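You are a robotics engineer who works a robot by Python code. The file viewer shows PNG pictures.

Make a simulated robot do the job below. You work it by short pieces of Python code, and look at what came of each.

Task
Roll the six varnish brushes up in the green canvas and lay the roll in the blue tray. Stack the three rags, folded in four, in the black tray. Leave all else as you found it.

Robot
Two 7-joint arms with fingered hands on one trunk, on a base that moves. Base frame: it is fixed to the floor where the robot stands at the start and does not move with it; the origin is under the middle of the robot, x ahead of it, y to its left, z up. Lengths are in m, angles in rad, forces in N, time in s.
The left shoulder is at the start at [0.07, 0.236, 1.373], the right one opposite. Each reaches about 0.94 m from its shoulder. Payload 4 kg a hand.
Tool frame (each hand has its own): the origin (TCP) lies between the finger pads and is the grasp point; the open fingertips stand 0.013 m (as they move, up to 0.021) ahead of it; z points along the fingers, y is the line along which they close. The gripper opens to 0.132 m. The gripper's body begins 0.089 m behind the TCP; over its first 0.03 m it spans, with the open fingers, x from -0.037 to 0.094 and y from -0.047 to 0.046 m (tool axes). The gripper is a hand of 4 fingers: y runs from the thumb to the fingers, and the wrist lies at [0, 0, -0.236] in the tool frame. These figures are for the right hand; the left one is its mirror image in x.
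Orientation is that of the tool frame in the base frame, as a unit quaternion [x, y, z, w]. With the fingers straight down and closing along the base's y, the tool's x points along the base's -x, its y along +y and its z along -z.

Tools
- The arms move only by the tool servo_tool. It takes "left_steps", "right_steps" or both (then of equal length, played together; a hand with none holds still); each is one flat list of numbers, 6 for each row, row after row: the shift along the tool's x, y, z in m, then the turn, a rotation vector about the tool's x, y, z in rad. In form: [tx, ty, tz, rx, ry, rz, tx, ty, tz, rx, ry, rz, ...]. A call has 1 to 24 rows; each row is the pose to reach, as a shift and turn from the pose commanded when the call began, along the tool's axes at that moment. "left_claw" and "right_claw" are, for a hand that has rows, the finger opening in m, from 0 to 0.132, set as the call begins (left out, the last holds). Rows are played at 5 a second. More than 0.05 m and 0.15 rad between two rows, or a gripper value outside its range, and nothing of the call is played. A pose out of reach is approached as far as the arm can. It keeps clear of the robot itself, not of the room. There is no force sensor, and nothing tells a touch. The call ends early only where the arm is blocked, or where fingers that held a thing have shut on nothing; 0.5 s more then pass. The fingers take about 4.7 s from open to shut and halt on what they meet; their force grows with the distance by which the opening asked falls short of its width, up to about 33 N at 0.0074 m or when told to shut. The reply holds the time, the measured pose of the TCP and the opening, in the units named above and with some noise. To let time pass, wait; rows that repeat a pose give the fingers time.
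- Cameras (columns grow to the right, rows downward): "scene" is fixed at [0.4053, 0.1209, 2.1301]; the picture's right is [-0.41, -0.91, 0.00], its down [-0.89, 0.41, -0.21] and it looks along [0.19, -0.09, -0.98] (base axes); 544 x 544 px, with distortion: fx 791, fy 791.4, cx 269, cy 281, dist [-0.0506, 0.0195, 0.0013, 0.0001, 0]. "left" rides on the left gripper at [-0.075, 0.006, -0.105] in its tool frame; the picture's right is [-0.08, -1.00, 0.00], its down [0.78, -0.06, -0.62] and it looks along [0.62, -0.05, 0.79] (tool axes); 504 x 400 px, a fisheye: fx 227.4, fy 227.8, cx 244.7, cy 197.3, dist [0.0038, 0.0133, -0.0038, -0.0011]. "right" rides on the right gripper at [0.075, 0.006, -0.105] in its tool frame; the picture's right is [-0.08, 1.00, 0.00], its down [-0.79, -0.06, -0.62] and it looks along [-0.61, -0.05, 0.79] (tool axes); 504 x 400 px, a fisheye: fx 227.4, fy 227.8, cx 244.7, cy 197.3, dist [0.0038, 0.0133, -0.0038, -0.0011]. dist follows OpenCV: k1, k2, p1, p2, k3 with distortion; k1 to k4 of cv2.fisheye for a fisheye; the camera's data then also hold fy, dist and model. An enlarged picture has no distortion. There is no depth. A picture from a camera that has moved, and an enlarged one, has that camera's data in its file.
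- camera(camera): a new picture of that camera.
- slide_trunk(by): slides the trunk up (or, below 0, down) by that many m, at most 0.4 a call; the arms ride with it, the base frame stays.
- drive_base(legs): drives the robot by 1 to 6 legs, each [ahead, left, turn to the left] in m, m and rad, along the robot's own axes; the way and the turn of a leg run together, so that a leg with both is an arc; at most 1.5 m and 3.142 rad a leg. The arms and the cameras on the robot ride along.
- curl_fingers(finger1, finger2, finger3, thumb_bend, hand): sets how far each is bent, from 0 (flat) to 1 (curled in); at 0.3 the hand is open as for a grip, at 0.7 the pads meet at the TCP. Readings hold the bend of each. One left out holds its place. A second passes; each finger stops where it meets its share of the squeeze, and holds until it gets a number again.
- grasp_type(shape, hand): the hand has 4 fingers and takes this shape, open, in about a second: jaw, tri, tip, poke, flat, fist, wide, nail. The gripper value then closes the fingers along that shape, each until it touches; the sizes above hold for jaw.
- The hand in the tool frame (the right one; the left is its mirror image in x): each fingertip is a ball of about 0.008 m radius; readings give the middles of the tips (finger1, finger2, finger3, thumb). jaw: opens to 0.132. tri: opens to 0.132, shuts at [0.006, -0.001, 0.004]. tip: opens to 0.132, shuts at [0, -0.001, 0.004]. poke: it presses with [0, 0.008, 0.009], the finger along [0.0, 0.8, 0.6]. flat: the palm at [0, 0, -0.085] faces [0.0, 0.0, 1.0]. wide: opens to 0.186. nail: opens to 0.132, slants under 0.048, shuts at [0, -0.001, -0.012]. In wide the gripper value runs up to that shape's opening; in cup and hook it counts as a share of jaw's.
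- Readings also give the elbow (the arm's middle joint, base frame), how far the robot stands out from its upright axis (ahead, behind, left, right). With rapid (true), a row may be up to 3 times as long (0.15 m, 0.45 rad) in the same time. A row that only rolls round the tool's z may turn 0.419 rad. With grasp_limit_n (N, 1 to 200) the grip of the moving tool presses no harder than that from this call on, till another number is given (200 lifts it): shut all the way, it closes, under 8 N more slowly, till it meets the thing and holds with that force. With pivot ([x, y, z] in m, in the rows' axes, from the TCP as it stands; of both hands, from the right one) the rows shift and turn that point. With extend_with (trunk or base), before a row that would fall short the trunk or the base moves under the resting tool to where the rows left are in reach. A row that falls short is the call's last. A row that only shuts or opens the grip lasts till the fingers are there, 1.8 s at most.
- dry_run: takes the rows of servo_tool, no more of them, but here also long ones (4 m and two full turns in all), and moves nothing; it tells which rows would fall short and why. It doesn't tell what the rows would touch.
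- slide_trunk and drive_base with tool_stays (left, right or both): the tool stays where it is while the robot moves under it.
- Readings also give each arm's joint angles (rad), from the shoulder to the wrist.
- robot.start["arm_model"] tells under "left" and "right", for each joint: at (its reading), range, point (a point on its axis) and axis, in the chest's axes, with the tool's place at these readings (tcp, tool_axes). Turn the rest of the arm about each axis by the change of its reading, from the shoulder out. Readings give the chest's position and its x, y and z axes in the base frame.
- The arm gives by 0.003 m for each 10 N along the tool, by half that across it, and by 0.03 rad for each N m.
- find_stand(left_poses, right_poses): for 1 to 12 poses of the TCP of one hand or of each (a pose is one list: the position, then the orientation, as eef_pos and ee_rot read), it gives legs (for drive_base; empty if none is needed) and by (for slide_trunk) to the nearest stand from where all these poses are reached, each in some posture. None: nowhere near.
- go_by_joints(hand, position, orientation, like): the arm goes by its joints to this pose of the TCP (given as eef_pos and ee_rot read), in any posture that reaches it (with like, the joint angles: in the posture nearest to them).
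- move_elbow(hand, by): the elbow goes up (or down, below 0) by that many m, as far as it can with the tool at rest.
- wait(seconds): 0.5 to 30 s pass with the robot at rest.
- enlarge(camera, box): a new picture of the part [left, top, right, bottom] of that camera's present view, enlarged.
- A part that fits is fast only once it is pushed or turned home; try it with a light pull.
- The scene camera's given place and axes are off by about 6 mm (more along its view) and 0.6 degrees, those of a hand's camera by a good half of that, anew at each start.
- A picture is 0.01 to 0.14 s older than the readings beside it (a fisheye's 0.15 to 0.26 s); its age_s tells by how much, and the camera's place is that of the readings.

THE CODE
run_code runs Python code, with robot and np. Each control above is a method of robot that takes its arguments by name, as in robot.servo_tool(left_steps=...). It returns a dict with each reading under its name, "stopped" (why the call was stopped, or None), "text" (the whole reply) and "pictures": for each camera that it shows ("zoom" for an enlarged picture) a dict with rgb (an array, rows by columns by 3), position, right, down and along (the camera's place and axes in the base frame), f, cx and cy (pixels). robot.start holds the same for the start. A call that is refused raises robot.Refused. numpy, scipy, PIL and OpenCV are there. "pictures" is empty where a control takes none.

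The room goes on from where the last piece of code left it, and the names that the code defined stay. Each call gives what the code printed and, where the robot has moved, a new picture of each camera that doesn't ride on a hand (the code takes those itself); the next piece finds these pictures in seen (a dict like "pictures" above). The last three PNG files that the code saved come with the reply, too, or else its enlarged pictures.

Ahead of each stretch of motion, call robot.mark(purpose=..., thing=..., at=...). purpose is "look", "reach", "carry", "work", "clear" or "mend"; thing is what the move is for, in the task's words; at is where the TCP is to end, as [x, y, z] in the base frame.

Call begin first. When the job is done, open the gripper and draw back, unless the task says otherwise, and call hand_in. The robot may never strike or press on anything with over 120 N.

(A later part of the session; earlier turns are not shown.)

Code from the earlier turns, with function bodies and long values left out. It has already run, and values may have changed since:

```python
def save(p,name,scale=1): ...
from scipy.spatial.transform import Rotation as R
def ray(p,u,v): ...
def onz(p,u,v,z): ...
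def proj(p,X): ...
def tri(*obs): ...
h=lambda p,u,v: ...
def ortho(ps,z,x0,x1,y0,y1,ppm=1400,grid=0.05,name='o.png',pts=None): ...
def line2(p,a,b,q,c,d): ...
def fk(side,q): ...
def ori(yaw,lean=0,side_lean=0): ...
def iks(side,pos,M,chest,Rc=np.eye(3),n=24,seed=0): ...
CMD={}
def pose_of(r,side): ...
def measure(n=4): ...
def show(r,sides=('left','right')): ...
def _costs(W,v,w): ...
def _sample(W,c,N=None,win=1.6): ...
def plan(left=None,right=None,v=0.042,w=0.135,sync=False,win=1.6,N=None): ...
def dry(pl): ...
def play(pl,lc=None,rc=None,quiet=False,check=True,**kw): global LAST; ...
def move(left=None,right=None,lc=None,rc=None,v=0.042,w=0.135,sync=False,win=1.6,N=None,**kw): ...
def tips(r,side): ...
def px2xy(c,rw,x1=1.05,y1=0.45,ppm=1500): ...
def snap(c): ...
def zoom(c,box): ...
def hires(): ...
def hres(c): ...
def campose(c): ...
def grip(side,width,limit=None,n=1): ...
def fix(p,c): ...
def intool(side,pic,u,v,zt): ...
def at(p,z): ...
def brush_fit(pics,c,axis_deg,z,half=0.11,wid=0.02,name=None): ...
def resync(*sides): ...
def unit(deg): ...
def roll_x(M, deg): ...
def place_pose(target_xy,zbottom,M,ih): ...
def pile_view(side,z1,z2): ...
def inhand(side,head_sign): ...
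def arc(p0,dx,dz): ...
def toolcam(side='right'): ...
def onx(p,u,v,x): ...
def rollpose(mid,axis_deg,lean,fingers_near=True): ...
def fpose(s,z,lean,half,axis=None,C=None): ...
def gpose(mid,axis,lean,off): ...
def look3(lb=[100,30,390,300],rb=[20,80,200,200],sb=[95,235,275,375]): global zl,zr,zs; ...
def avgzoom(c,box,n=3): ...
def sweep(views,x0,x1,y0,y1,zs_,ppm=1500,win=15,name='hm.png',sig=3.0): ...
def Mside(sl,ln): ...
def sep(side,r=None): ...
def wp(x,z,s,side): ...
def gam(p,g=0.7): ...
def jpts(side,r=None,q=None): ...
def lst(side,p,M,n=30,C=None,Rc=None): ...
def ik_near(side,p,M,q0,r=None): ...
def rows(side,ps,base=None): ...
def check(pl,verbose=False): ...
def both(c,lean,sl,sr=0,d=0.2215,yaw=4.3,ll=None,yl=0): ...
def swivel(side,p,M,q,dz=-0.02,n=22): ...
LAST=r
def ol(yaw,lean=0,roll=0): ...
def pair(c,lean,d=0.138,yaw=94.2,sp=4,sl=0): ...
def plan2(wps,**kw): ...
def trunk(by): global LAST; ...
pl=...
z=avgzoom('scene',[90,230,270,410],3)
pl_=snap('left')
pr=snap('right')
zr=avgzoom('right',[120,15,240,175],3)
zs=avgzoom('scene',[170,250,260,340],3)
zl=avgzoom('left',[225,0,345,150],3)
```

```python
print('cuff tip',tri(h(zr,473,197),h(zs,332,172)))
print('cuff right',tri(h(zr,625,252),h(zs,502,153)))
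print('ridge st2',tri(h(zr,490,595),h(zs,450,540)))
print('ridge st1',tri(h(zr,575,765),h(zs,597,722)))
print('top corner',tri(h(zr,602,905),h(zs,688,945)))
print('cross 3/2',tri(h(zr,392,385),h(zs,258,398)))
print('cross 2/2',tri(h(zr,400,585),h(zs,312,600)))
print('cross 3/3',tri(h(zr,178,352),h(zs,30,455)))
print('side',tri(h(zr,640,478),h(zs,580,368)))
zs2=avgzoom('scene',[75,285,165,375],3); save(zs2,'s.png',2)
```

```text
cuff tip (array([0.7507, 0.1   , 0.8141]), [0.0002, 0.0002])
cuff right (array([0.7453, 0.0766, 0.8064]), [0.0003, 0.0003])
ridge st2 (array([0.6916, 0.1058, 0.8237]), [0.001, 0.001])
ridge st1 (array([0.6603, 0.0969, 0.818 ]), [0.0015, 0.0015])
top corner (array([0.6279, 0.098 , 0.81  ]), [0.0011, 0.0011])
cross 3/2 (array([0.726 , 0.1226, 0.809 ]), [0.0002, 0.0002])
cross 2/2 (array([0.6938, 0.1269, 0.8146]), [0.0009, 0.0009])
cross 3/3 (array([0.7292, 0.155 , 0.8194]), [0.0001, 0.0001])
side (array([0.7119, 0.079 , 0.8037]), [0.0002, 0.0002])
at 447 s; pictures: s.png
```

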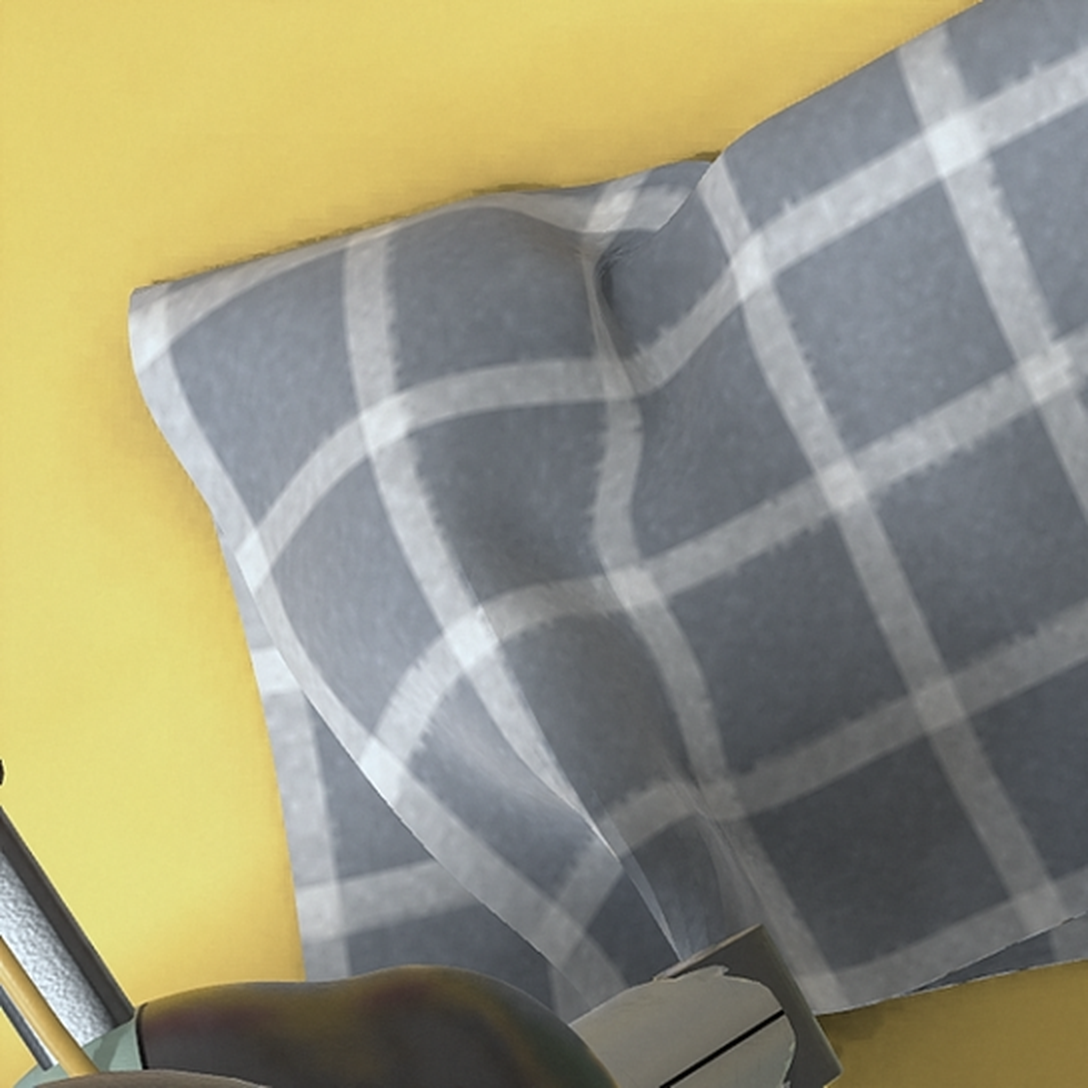

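```python
def ox(yaw,side=0,roll=0):
    """closing line level along yaw (about 4); side>0: wrist to the left; roll>0 lowers the finger side"""
    a=np.radians(yaw); y=np.array([np.cos(a),np.sin(a),0]); z=np.array([0,0,-1.]); M=np.stack([np.cross(y,z),y,z],1)
    return R.from_rotvec(-np.radians(side)*y).as_matrix()@M@R.from_rotvec([np.radians(roll),0,0]).as_matrix()
robot.mark(purpose='mend',thing='grey rag, left end of the fold',at=[0.747,0.287,0.812])
pl=plan(left=[((0.70,0.295,0.895),ox(35,0,-4)),((0.745,0.288,0.86),ox(4,0,0)),((0.747,0.287,0.812),ox(4,0,0),0.012)],
        right=[((0.725,0.085,0.875),ol(-86,4,-2),0.012)])
print({k:tuple(map(float,v)) for k,v in check(pl,False).items()},len(pl['left']))
r=play(pl,lc=0.046,rc=0.03)
print(tips(r,'left').round(3))
save(snap('left'),'l.png',2)
```

```text
{'left': (0.0, 0.37, 0.34), 'right': (0.0, 0.32, -0.15)} 18
t 451.0 stopped None
  left [0.7477, 0.2864, 0.8142] err mm [ 0.7 -0.6  2.2] rot 0.006 w 0.0479 elbow [0.416, 0.3532, 1.1621] q [0.469, -0.007, -0.229, 0.892, -0.428, -1.335, 0.62]
  right [0.7256, 0.0838, 0.8748] err mm [ 0.6 -1.2 -0.2] rot 0.005 w 0.0286 elbow [0.3861, -0.07, 1.1339] q [0.283, -0.08, -0.449, 1.306, 0.278, -1.539, 1.749]
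[[0.852 0.27  0.826]
 [0.779 0.288 0.81 ]
 [0.848 0.316 0.826]
 [0.715 0.285 0.811]]
at 451 s; pictures: scene, l.png
```

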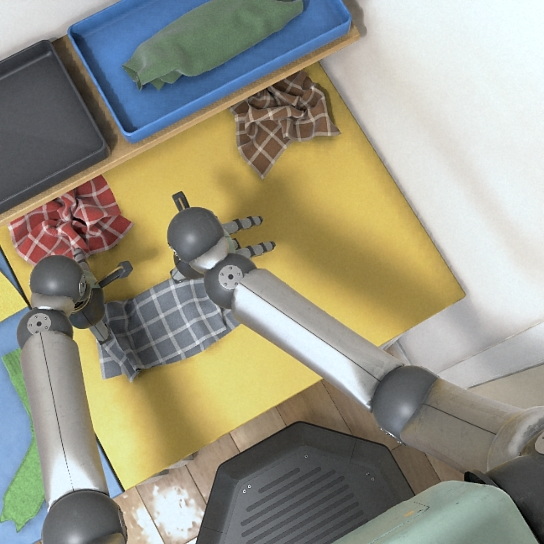

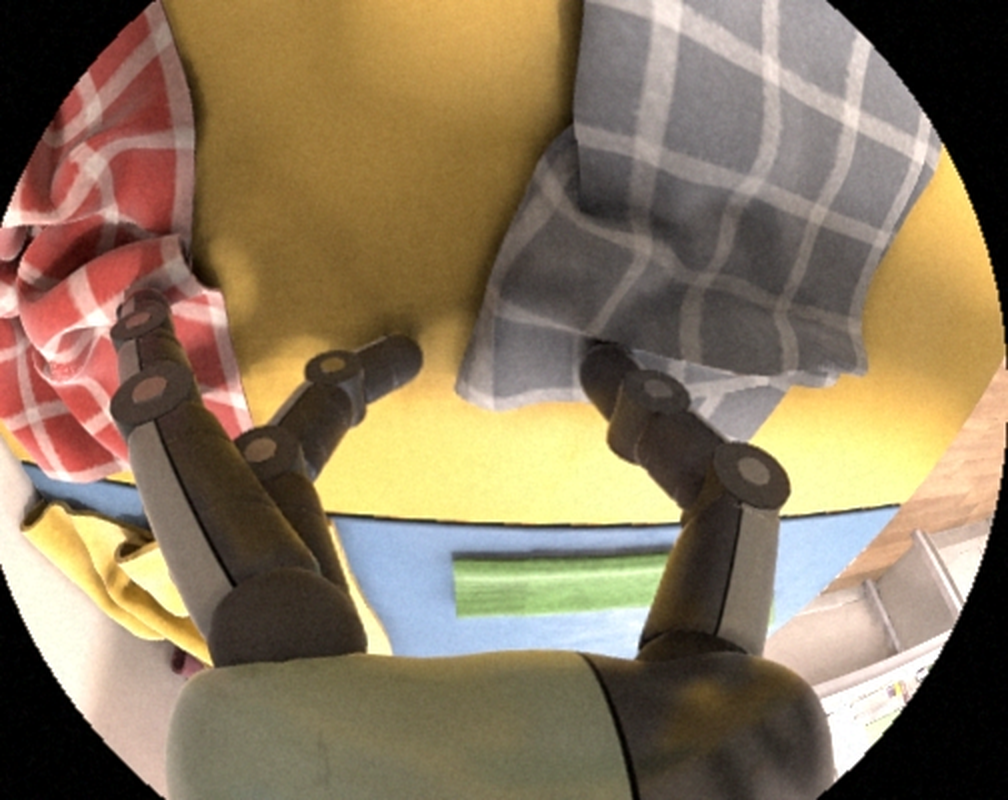

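```python
r=play({'left':[CMD['left']]*8},lc=0.0,check=False)
print(sep('left'),r['left_bend'])
save(snap('left'),'l.png',2)
zr=avgzoom('right',[120,100,300,280],2); save(zr,'r.png',2)
```

```text
t 455.1 stopped None
  left [0.7476, 0.2864, 0.8141] err mm [ 0.6 -0.6  2.1] rot 0.004 w 0.009 elbow [0.4148, 0.3529, 1.161] q [0.468, -0.007, -0.229, 0.895, -0.428, -1.335, 0.62]
0.0187 [0.16, 0.75, 0.15, 0.62]
at 455 s; pictures: scene, l.png, r.png
```

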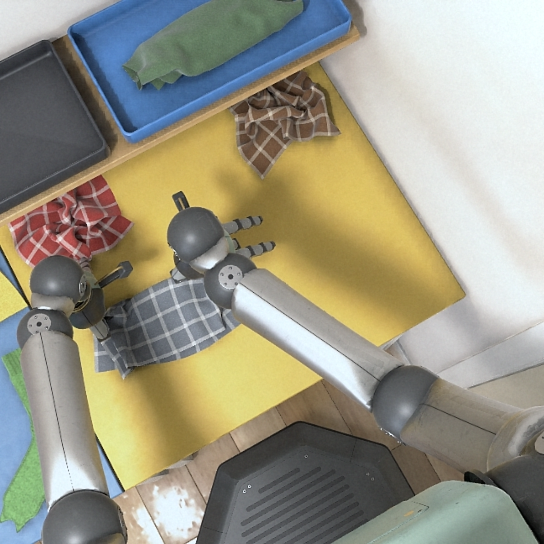

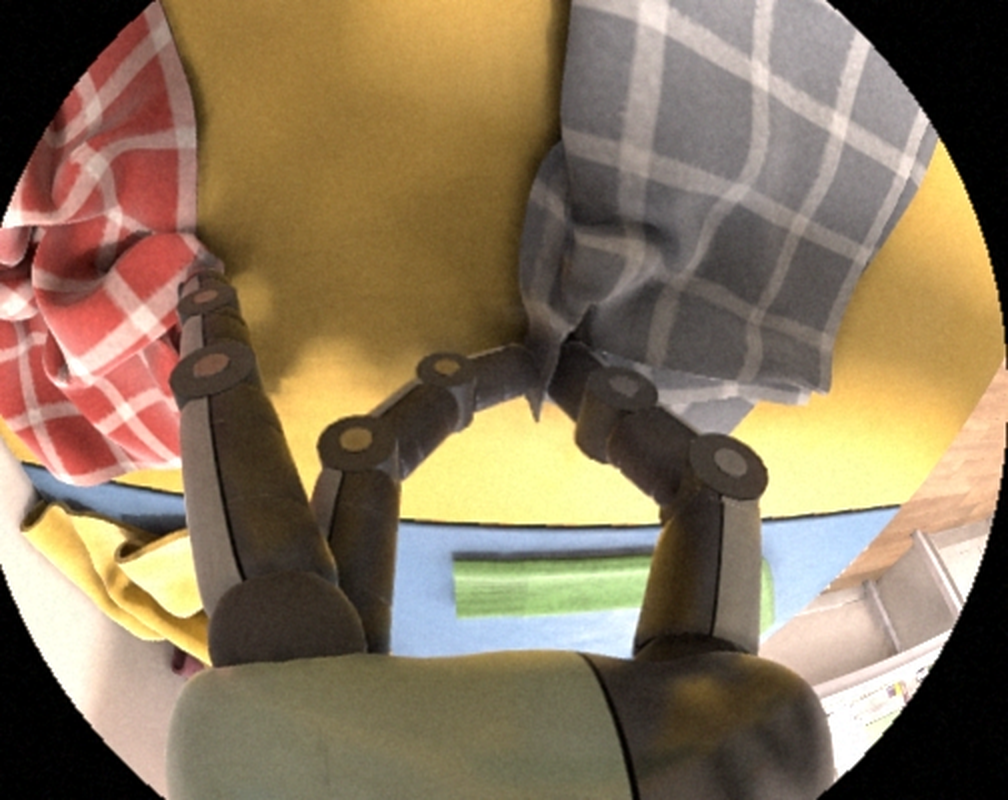

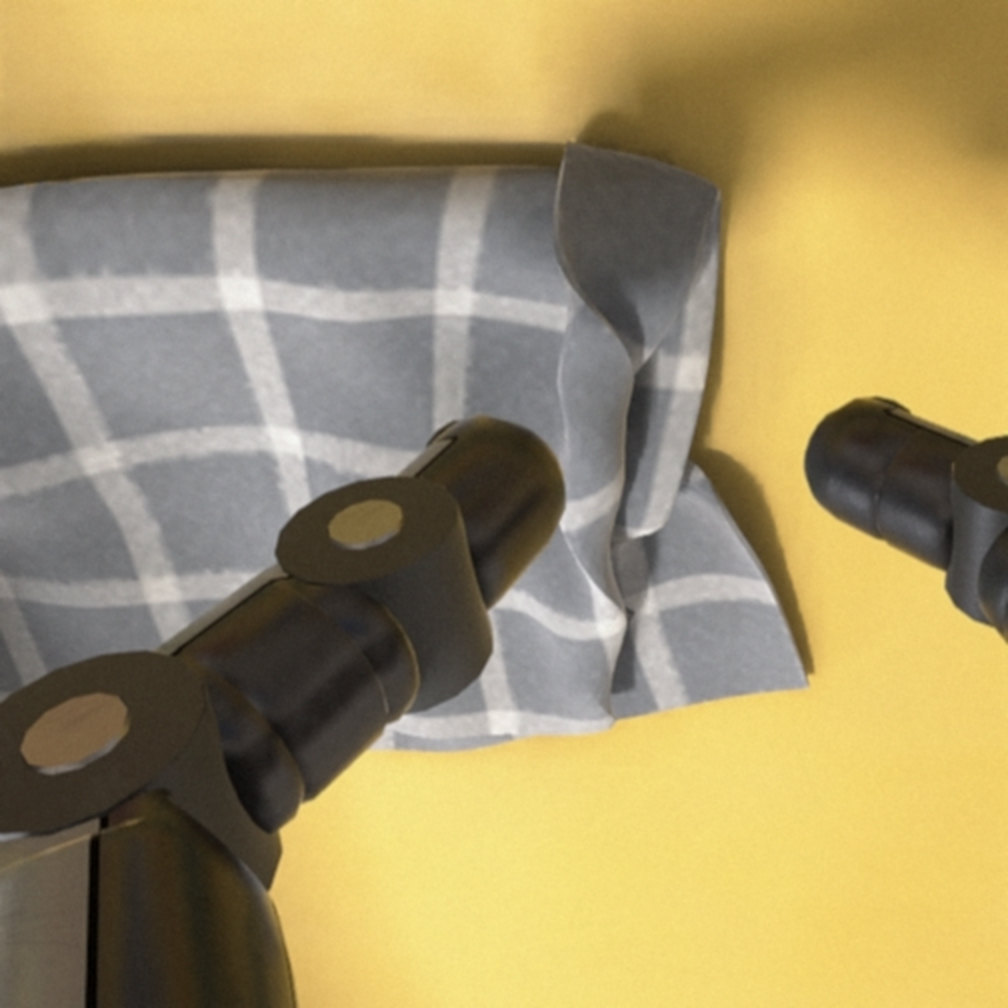

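```python
for p in [(568,143),(555,230),(640,370),(718,190),(565,520)]: print(p,onz(zr,p[0]/2,p[1]/2,0.815).round(3))
robot.mark(purpose='mend',thing='grey rag, stroke the cuff out',at=[0.738,0.01,0.8135])
M=ol(-86,4,-2)
pl=plan(right=[((0.731,0.100,0.84),M,0.02),((0.731,0.100,0.8145),M,0.01),((0.735,0.055,0.814),M,0.009),((0.738,0.018,0.814),M,0.01),((0.738,0.01,0.84),M,0.014)])
print({k:tuple(map(float,v)) for k,v in check(pl,False).items()},len(pl['right']))
r=play(pl)
zr=avgzoom('right',[40,40,300,280],2); save(zr,'r.png',2)
save(snap('left'),'l.png',2); print(sep('left'))
```

```text
(568, 143) [0.753 0.101 0.815]
(555, 230) [0.74  0.104 0.815]
(640, 370) [0.715 0.092 0.815]
(718, 190) [0.746 0.078 0.815]
(565, 520) [0.685 0.107 0.815]
{'right': (0.0, 0.25, -0.09)} 17
t 459.0 stopped None
  right [0.739, 0.0086, 0.8389] err mm [ 1.  -1.4 -1.1] rot 0.004 w 0.0286 elbow [0.3798, -0.0931, 1.1289] q [0.251, -0.031, -0.267, 1.258, 0.122, -1.449, 1.726]
0.0187
at 459 s; pictures: scene, r.png, l.png
```

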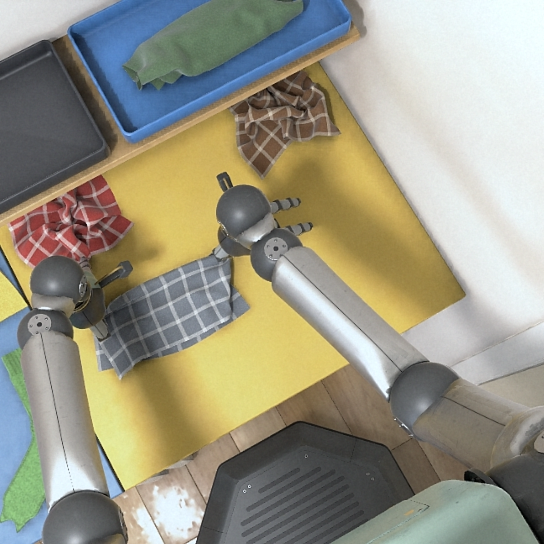

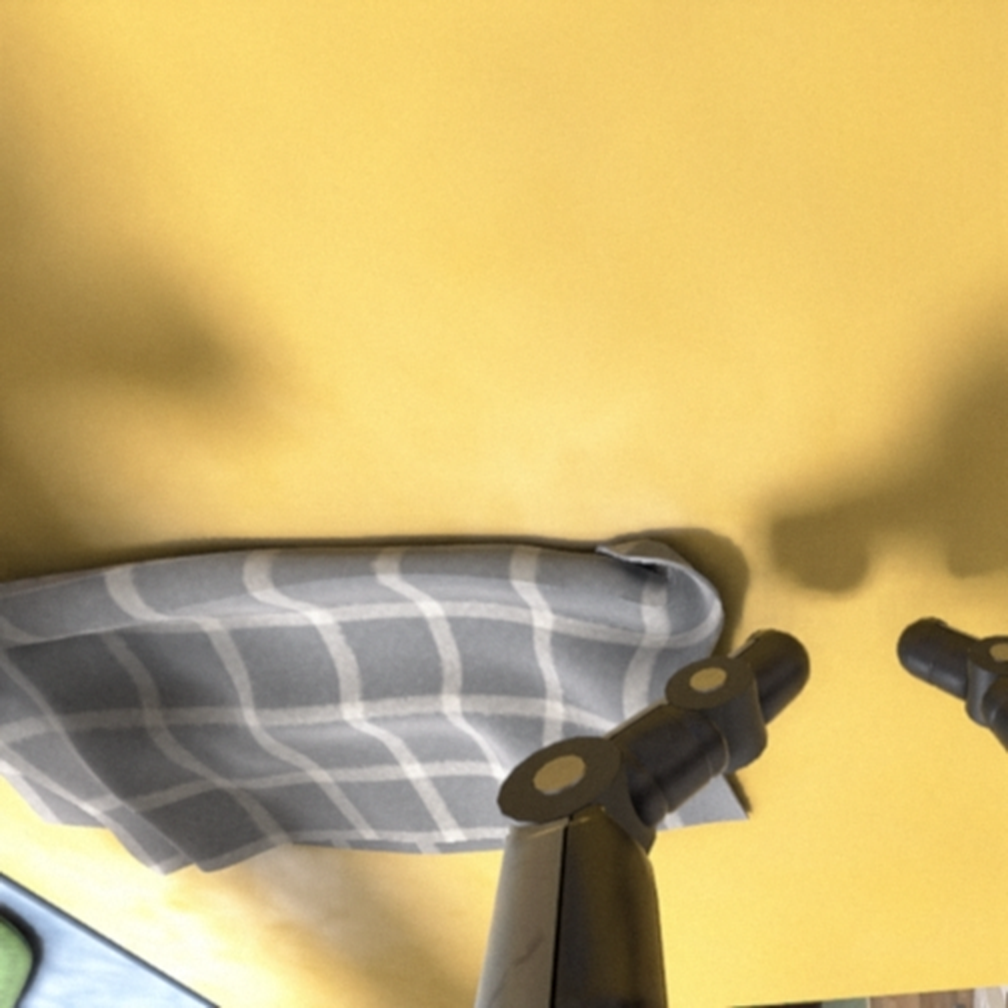

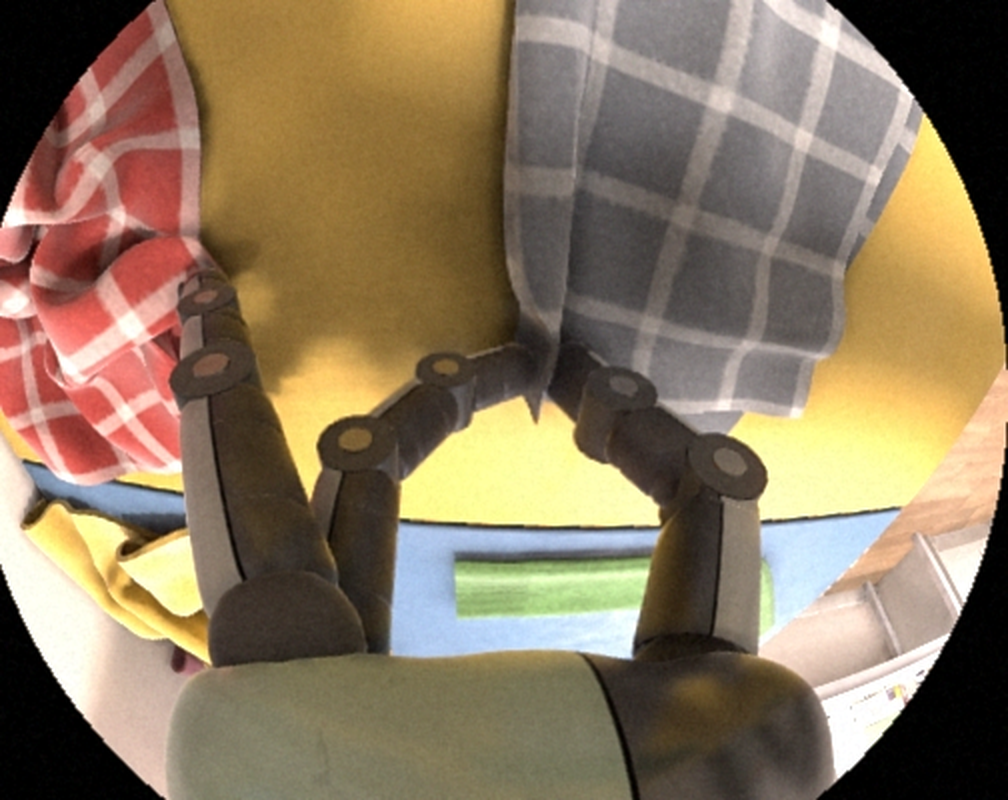

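```python
zr=avgzoom('right',[165,145,245,225],3); save(zr,'r.png',2)
zs=avgzoom('scene',[90,230,270,410],3); ortho([snap('scene'),zs],0.805,0.58,0.82,0.0,0.35,ppm=3000,grid=0.02,name='o.png')
```

```text
at 459 s; pictures: r.png, o.png
```

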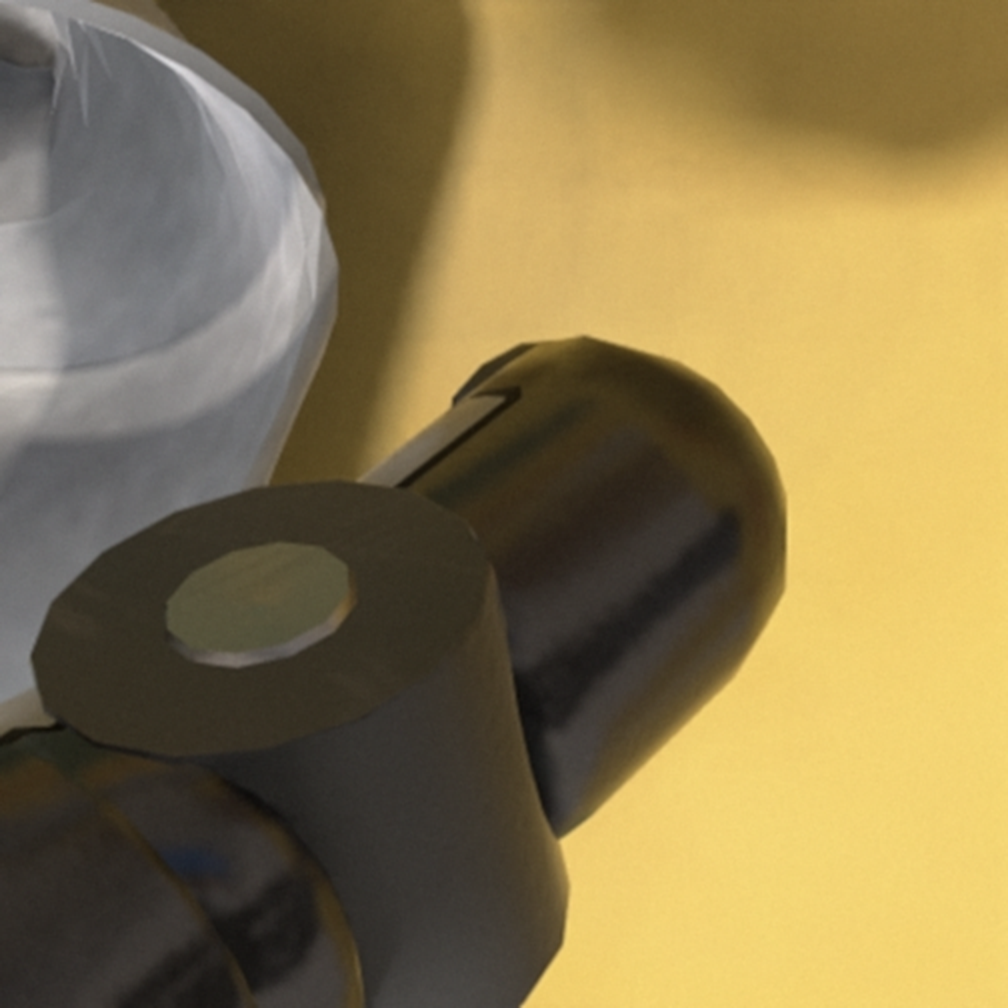

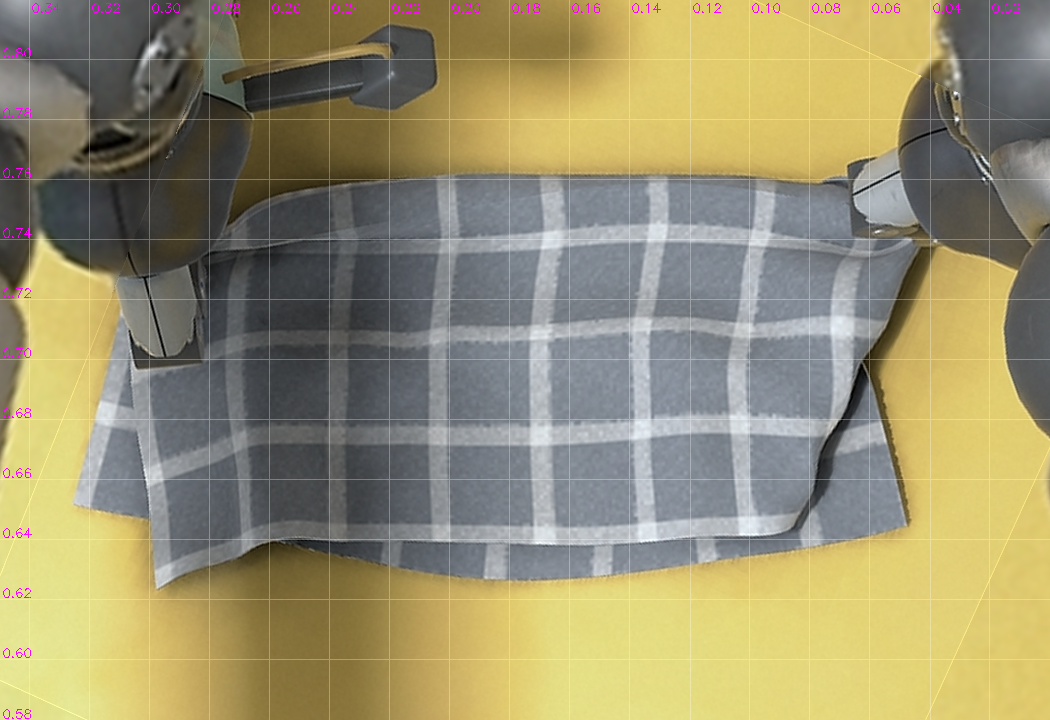

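```python
zr=avgzoom('right',[150,115,230,195],3); save(zr,'r.png',2)
save(snap('right'),'r2.png',2)
```

```text
at 459 s; pictures: r.png, r2.png
```

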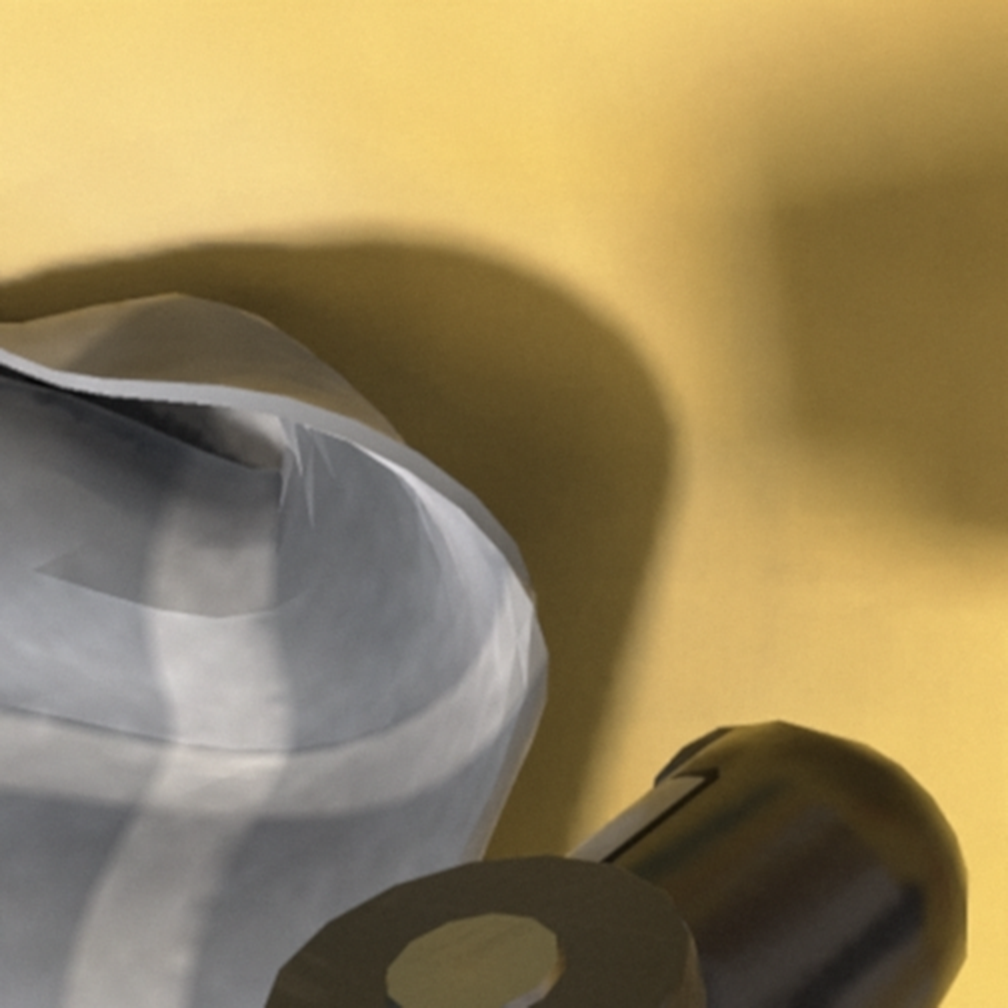

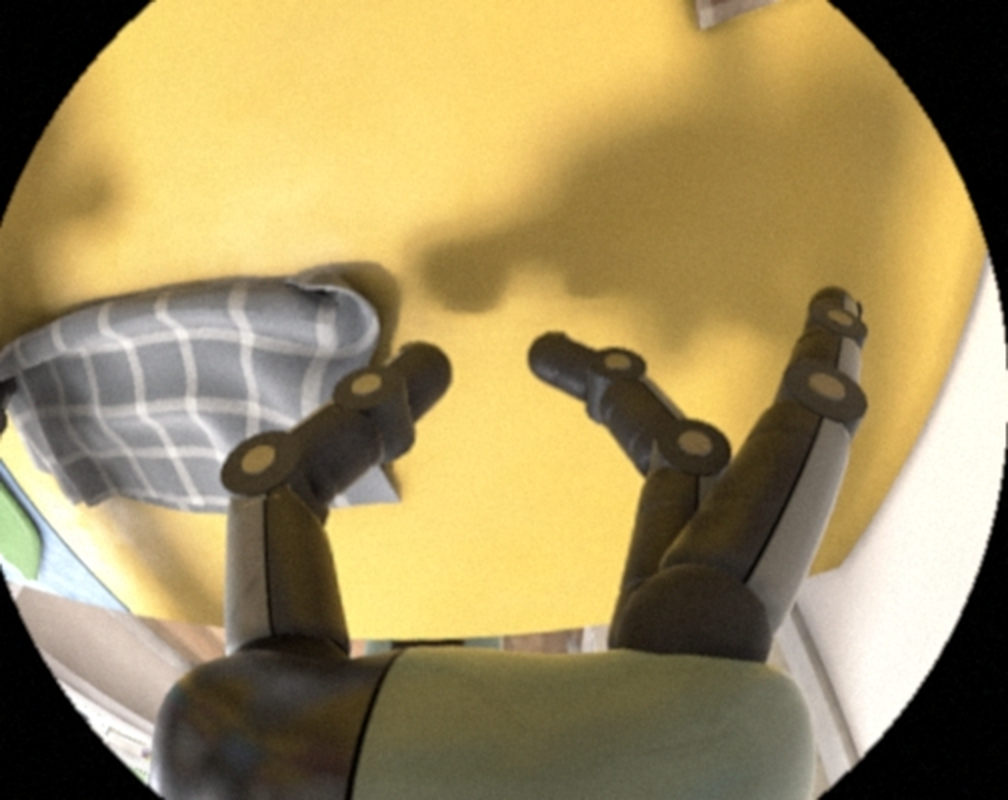

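```python
pr=snap('right')
for p in [(285,280),(310,268),(345,265),(378,315)]: print(p,onz(pr,p[0]/2,p[1]/2,0.818).round(3),onz(pr,p[0]/2,p[1]/2,0.825).round(3))
print(tips(LAST,'right').round(3))
robot.mark(purpose='mend',thing='grey rag, stroke the cuff out',at=[0.757,-0.005,0.816])
pl=plan(right=[((0.748,0.045,0.852),M,0.02),((0.752,0.078,0.84),M,0.02),((0.753,0.078,0.816),M,0.01),((0.756,0.03,0.816),M,0.009),((0.757,-0.005,0.816),M,0.01),((0.755,-0.012,0.85),M,0.016)])
print({k:tuple(map(float,v)) for k,v in check(pl,False).items()},len(pl['right']))
r=play(pl)
zr=avgzoom('right',[40,80,260,280],2); save(zr,'r.png',2)
zs=avgzoom('scene',[90,220,280,410],3); ortho([snap('scene'),zs],0.805,0.58,0.82,0.0,0.35,ppm=3000,grid=0.02,name='o.png'); print(sep('left'))
```

```text
(285, 280) [0.764 0.07  0.818] [0.766 0.067 0.825]
(310, 268) [0.767 0.06  0.818] [0.769 0.058 0.825]
(345, 265) [0.767 0.049 0.818] [0.769 0.046 0.825]
(378, 315) [0.749 0.04  0.818] [0.752 0.038 0.825]
[[ 0.767 -0.092  0.856]
 [ 0.741 -0.013  0.835]
 [ 0.721 -0.092  0.852]
 [ 0.737  0.032  0.835]]
{'right': (0.0, 0.27, -0.1)} 19
t 463.2 stopped None
  right [0.7553, -0.0133, 0.8491] err mm [ 0.3 -1.3 -0.9] rot 0.005 w 0.03 elbow [0.39, -0.096, 1.1319] q [0.281, -0.024, -0.213, 1.25, 0.129, -1.466, 1.665]
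0.0187
at 463 s; pictures: scene, r.png, o.png
```

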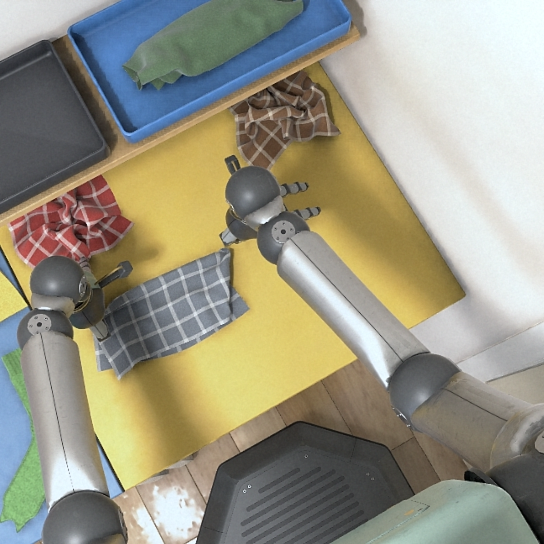

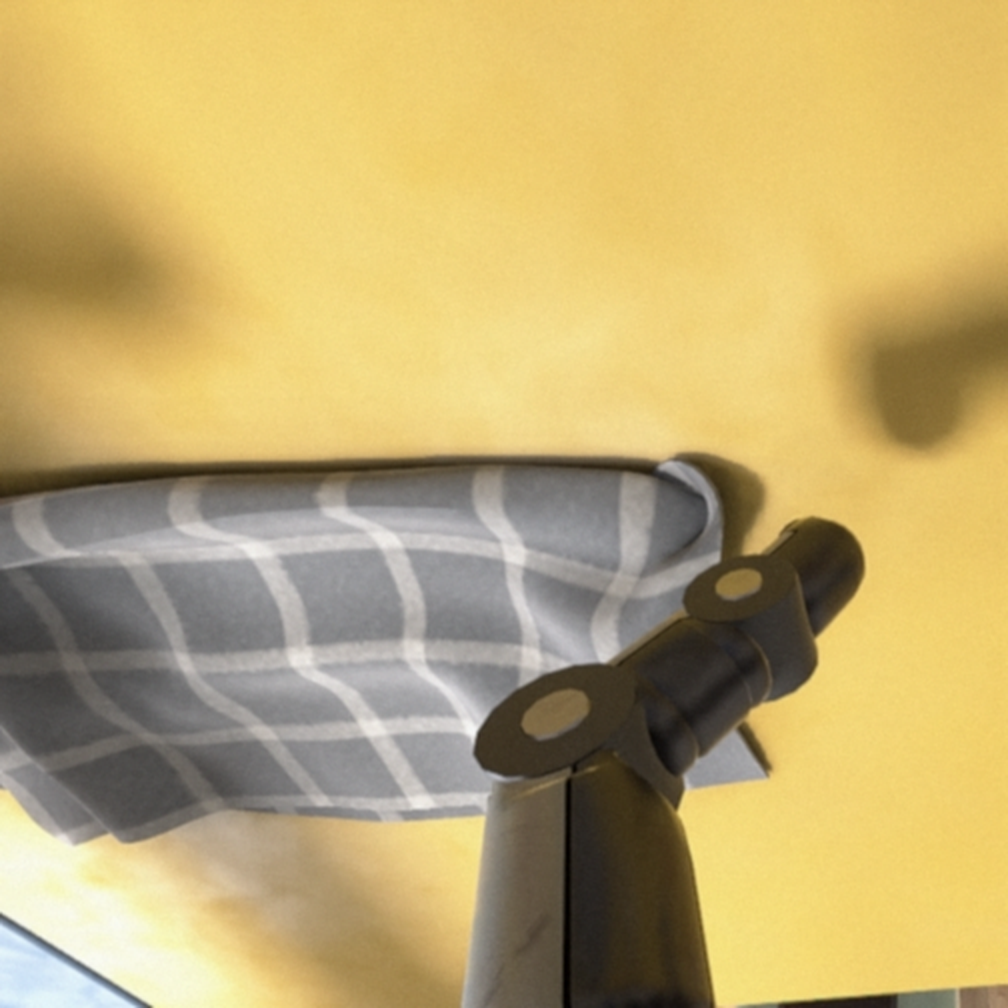

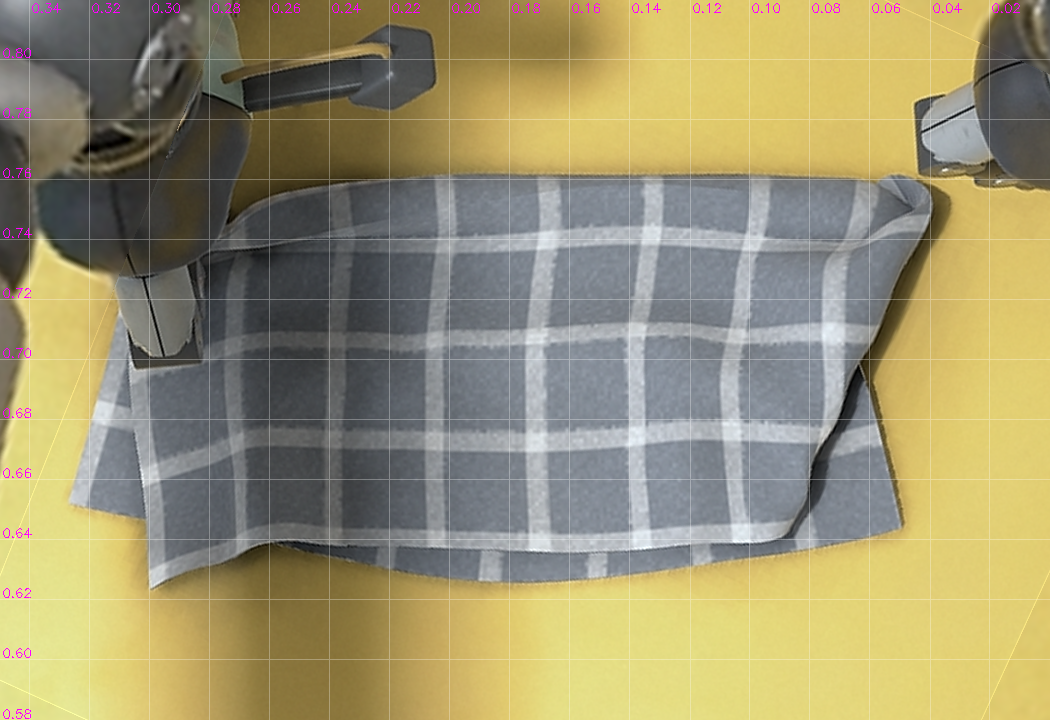

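```python
robot.mark(purpose='mend',thing='grey rag, right end of the fold',at=[0.748,0.082,0.812])
pl=plan(left=[((0.747,0.287,0.824),ox(2,0,0),0.004),((0.747,0.285,0.826),ox(1,11,0))],
        right=[((0.748,0.03,0.885),ox(-40,0,-2)),((0.748,0.078,0.855),ox(-3,0,0)),((0.748,0.082,0.812),ox(-3,0,0.5),0.012)])
print({k:tuple(map(float,v)) for k,v in check(pl,False).items()},len(pl['right']))
r=play(pl,rc=0.046)
print(tips(r,'right').round(3),sep('left'))
save(snap('right'),'r.png',2)
```

```text
{'left': (0.0, 0.36, 0.35), 'right': (0.0, 0.33, -0.1)} 16
t 466.7 stopped None
  left [0.7473, 0.2848, 0.8258] err mm [ 0.3 -0.2 -0.2] rot 0.003 w 0.0084 elbow [0.4088, 0.348, 1.1569] q [0.442, -0.045, 0.045, 0.929, -0.607, -1.34, 0.518]
  right [0.7496, 0.0808, 0.8134] err mm [ 1.6 -1.2  1.4] rot 0.006 w 0.0468 elbow [0.4531, -0.0741, 1.1661] q [0.492, -0.061, -0.354, 0.853, -0.473, -1.318, 0.932]
[[0.854 0.098 0.824]
 [0.78  0.079 0.807]
 [0.847 0.051 0.824]
 [0.716 0.083 0.811]] 0.0186
at 467 s; pictures: scene, r.png
```

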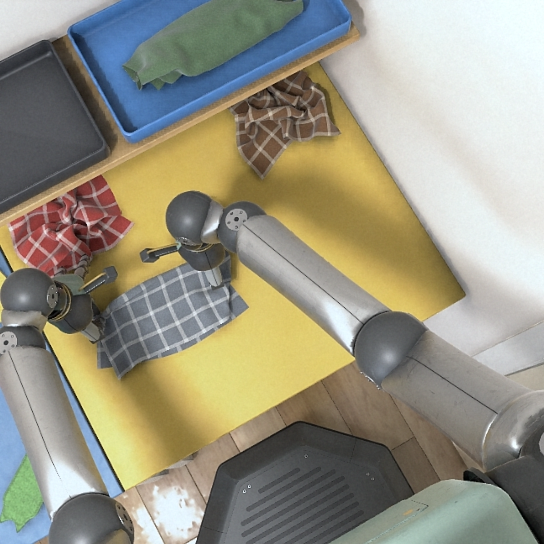

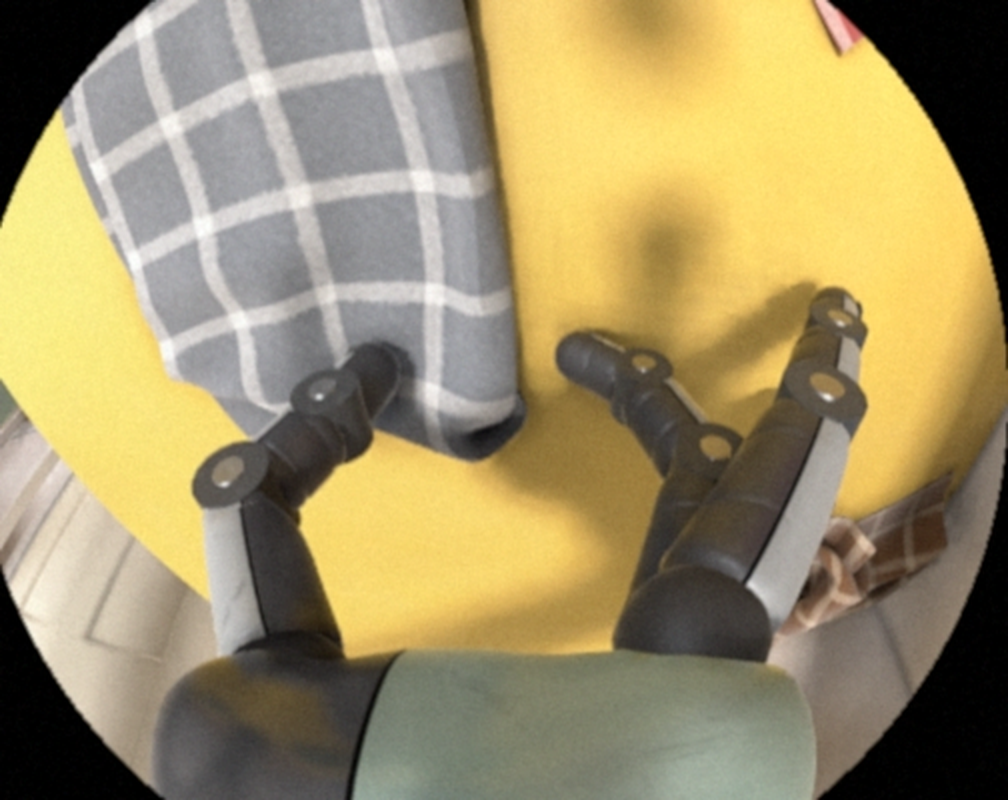

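```python
r=play({'right':[CMD['right']]*8},rc=0.0,check=False)
print(sep('left'),sep('right'),r['right_bend'],tips(r,'right').round(3),tips(r,'left').round(3))
save(snap('right'),'r0.png',2)
def pairx(c,d,yaw=0,sl=11,sr=0,lean=0,yl=1,yr=-3):
    c=np.array(c,float); e=unit(yaw+90)
    return (c+e*d/2,ox(yaw+yl,sl,-lean)),(c-e*d/2,ox(yaw+yr,sr,-lean))
if sep('right')>0.0165:
    robot.mark(purpose='mend',thing='grey rag, hang it from its fold',at=[0.61,0.18,0.95])
    pl=plan2([(pairx((0.738,0.1835,0.845),0.204,0,10,-3),0.014),(pairx((0.68,0.18,0.915),0.206,2,8,-6),0.03),(pairx((0.61,0.176,0.95),0.206,4,8,-6),0.03)])
    print({k:tuple(map(float,v)) for k,v in check(pl,False).items()})
    r=play(pl); print(sep('left'),sep('right'))
    save(snap('left'),'l.png',2); save(snap('right'),'r.png',2); save(zoom('scene',[60,220,300,460]),'s.png',2)
```

```text
t 470.7 stopped None
  right [0.7493, 0.0818, 0.8135] err mm [ 1.3 -0.2  1.5] rot 0.006 w 0.0062 elbow [0.4531, -0.0741, 1.1661] q [0.492, -0.063, -0.354, 0.853, -0.473, -1.318, 0.932]
0.0186 0.0161 [0.26, 0.74, 0.27, 0.63] [[0.829 0.1   0.808]
 [0.747 0.082 0.811]
 [0.825 0.054 0.809]
 [0.731 0.083 0.81 ]] [[0.834 0.263 0.829]
 [0.745 0.284 0.824]
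 [0.835 0.308 0.821]
 [0.726 0.284 0.822]]
at 471 s; pictures: scene, r0.png
```

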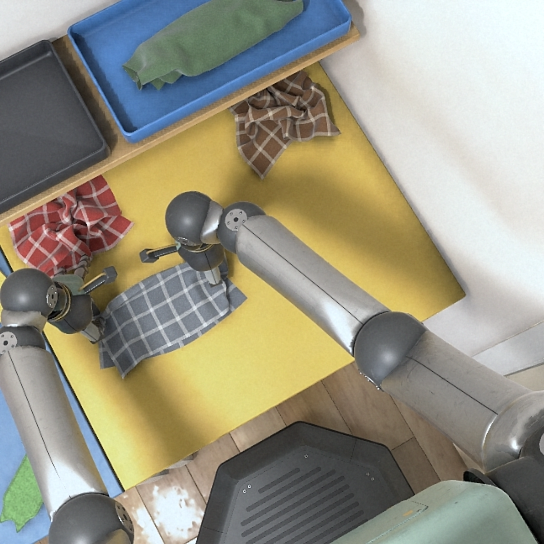

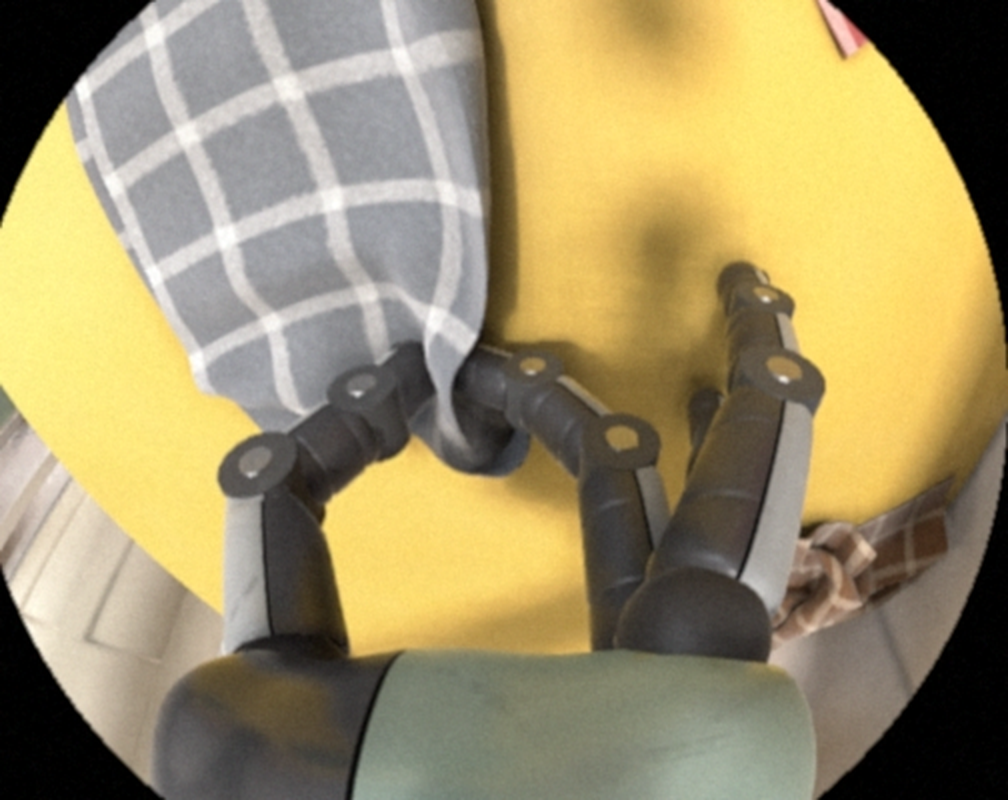

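```python
robot.mark(purpose='mend',thing='grey rag, hang it from its fold',at=[0.61,0.18,0.95])
pl=plan2([(pairx((0.738,0.1835,0.845),0.204,0,10,-3),0.014),(pairx((0.68,0.18,0.915),0.206,2,8,-6),0.03),(pairx((0.61,0.176,0.95),0.206,4,8,-6),0.03)])
print({k:tuple(map(float,v)) for k,v in check(pl,False).items()})
r=play(pl); print(sep('left'),sep('right'))
save(snap('left'),'l.png',2); save(snap('right'),'r.png',2); save(zoom('scene',[60,220,300,460]),'s.png',2)
```

```text
{'left': (0.0, 0.04, 0.24), 'right': (0.0, 0.1, -0.08)}
t 474.7 stopped None
  left [0.6033, 0.2785, 0.9496] err mm [ 0.5 -0.2 -0.4] rot 0.002 w 0.0084 elbow [0.245, 0.308, 1.111] q [-0.058, -0.112, -0.113, 1.915, 0.075, -1.85, 0.047]
  right [0.6187, 0.0728, 0.949] err mm [ 1.5 -0.5 -1. ] rot 0.002 w 0.0059 elbow [0.2851, -0.0719, 1.1121] q [-0.021, -0.112, -0.283, 1.852, -0.061, -1.829, 0.394]
0.0186 0.0161
at 476 s; pictures: scene, l.png, r.png, s.png
```

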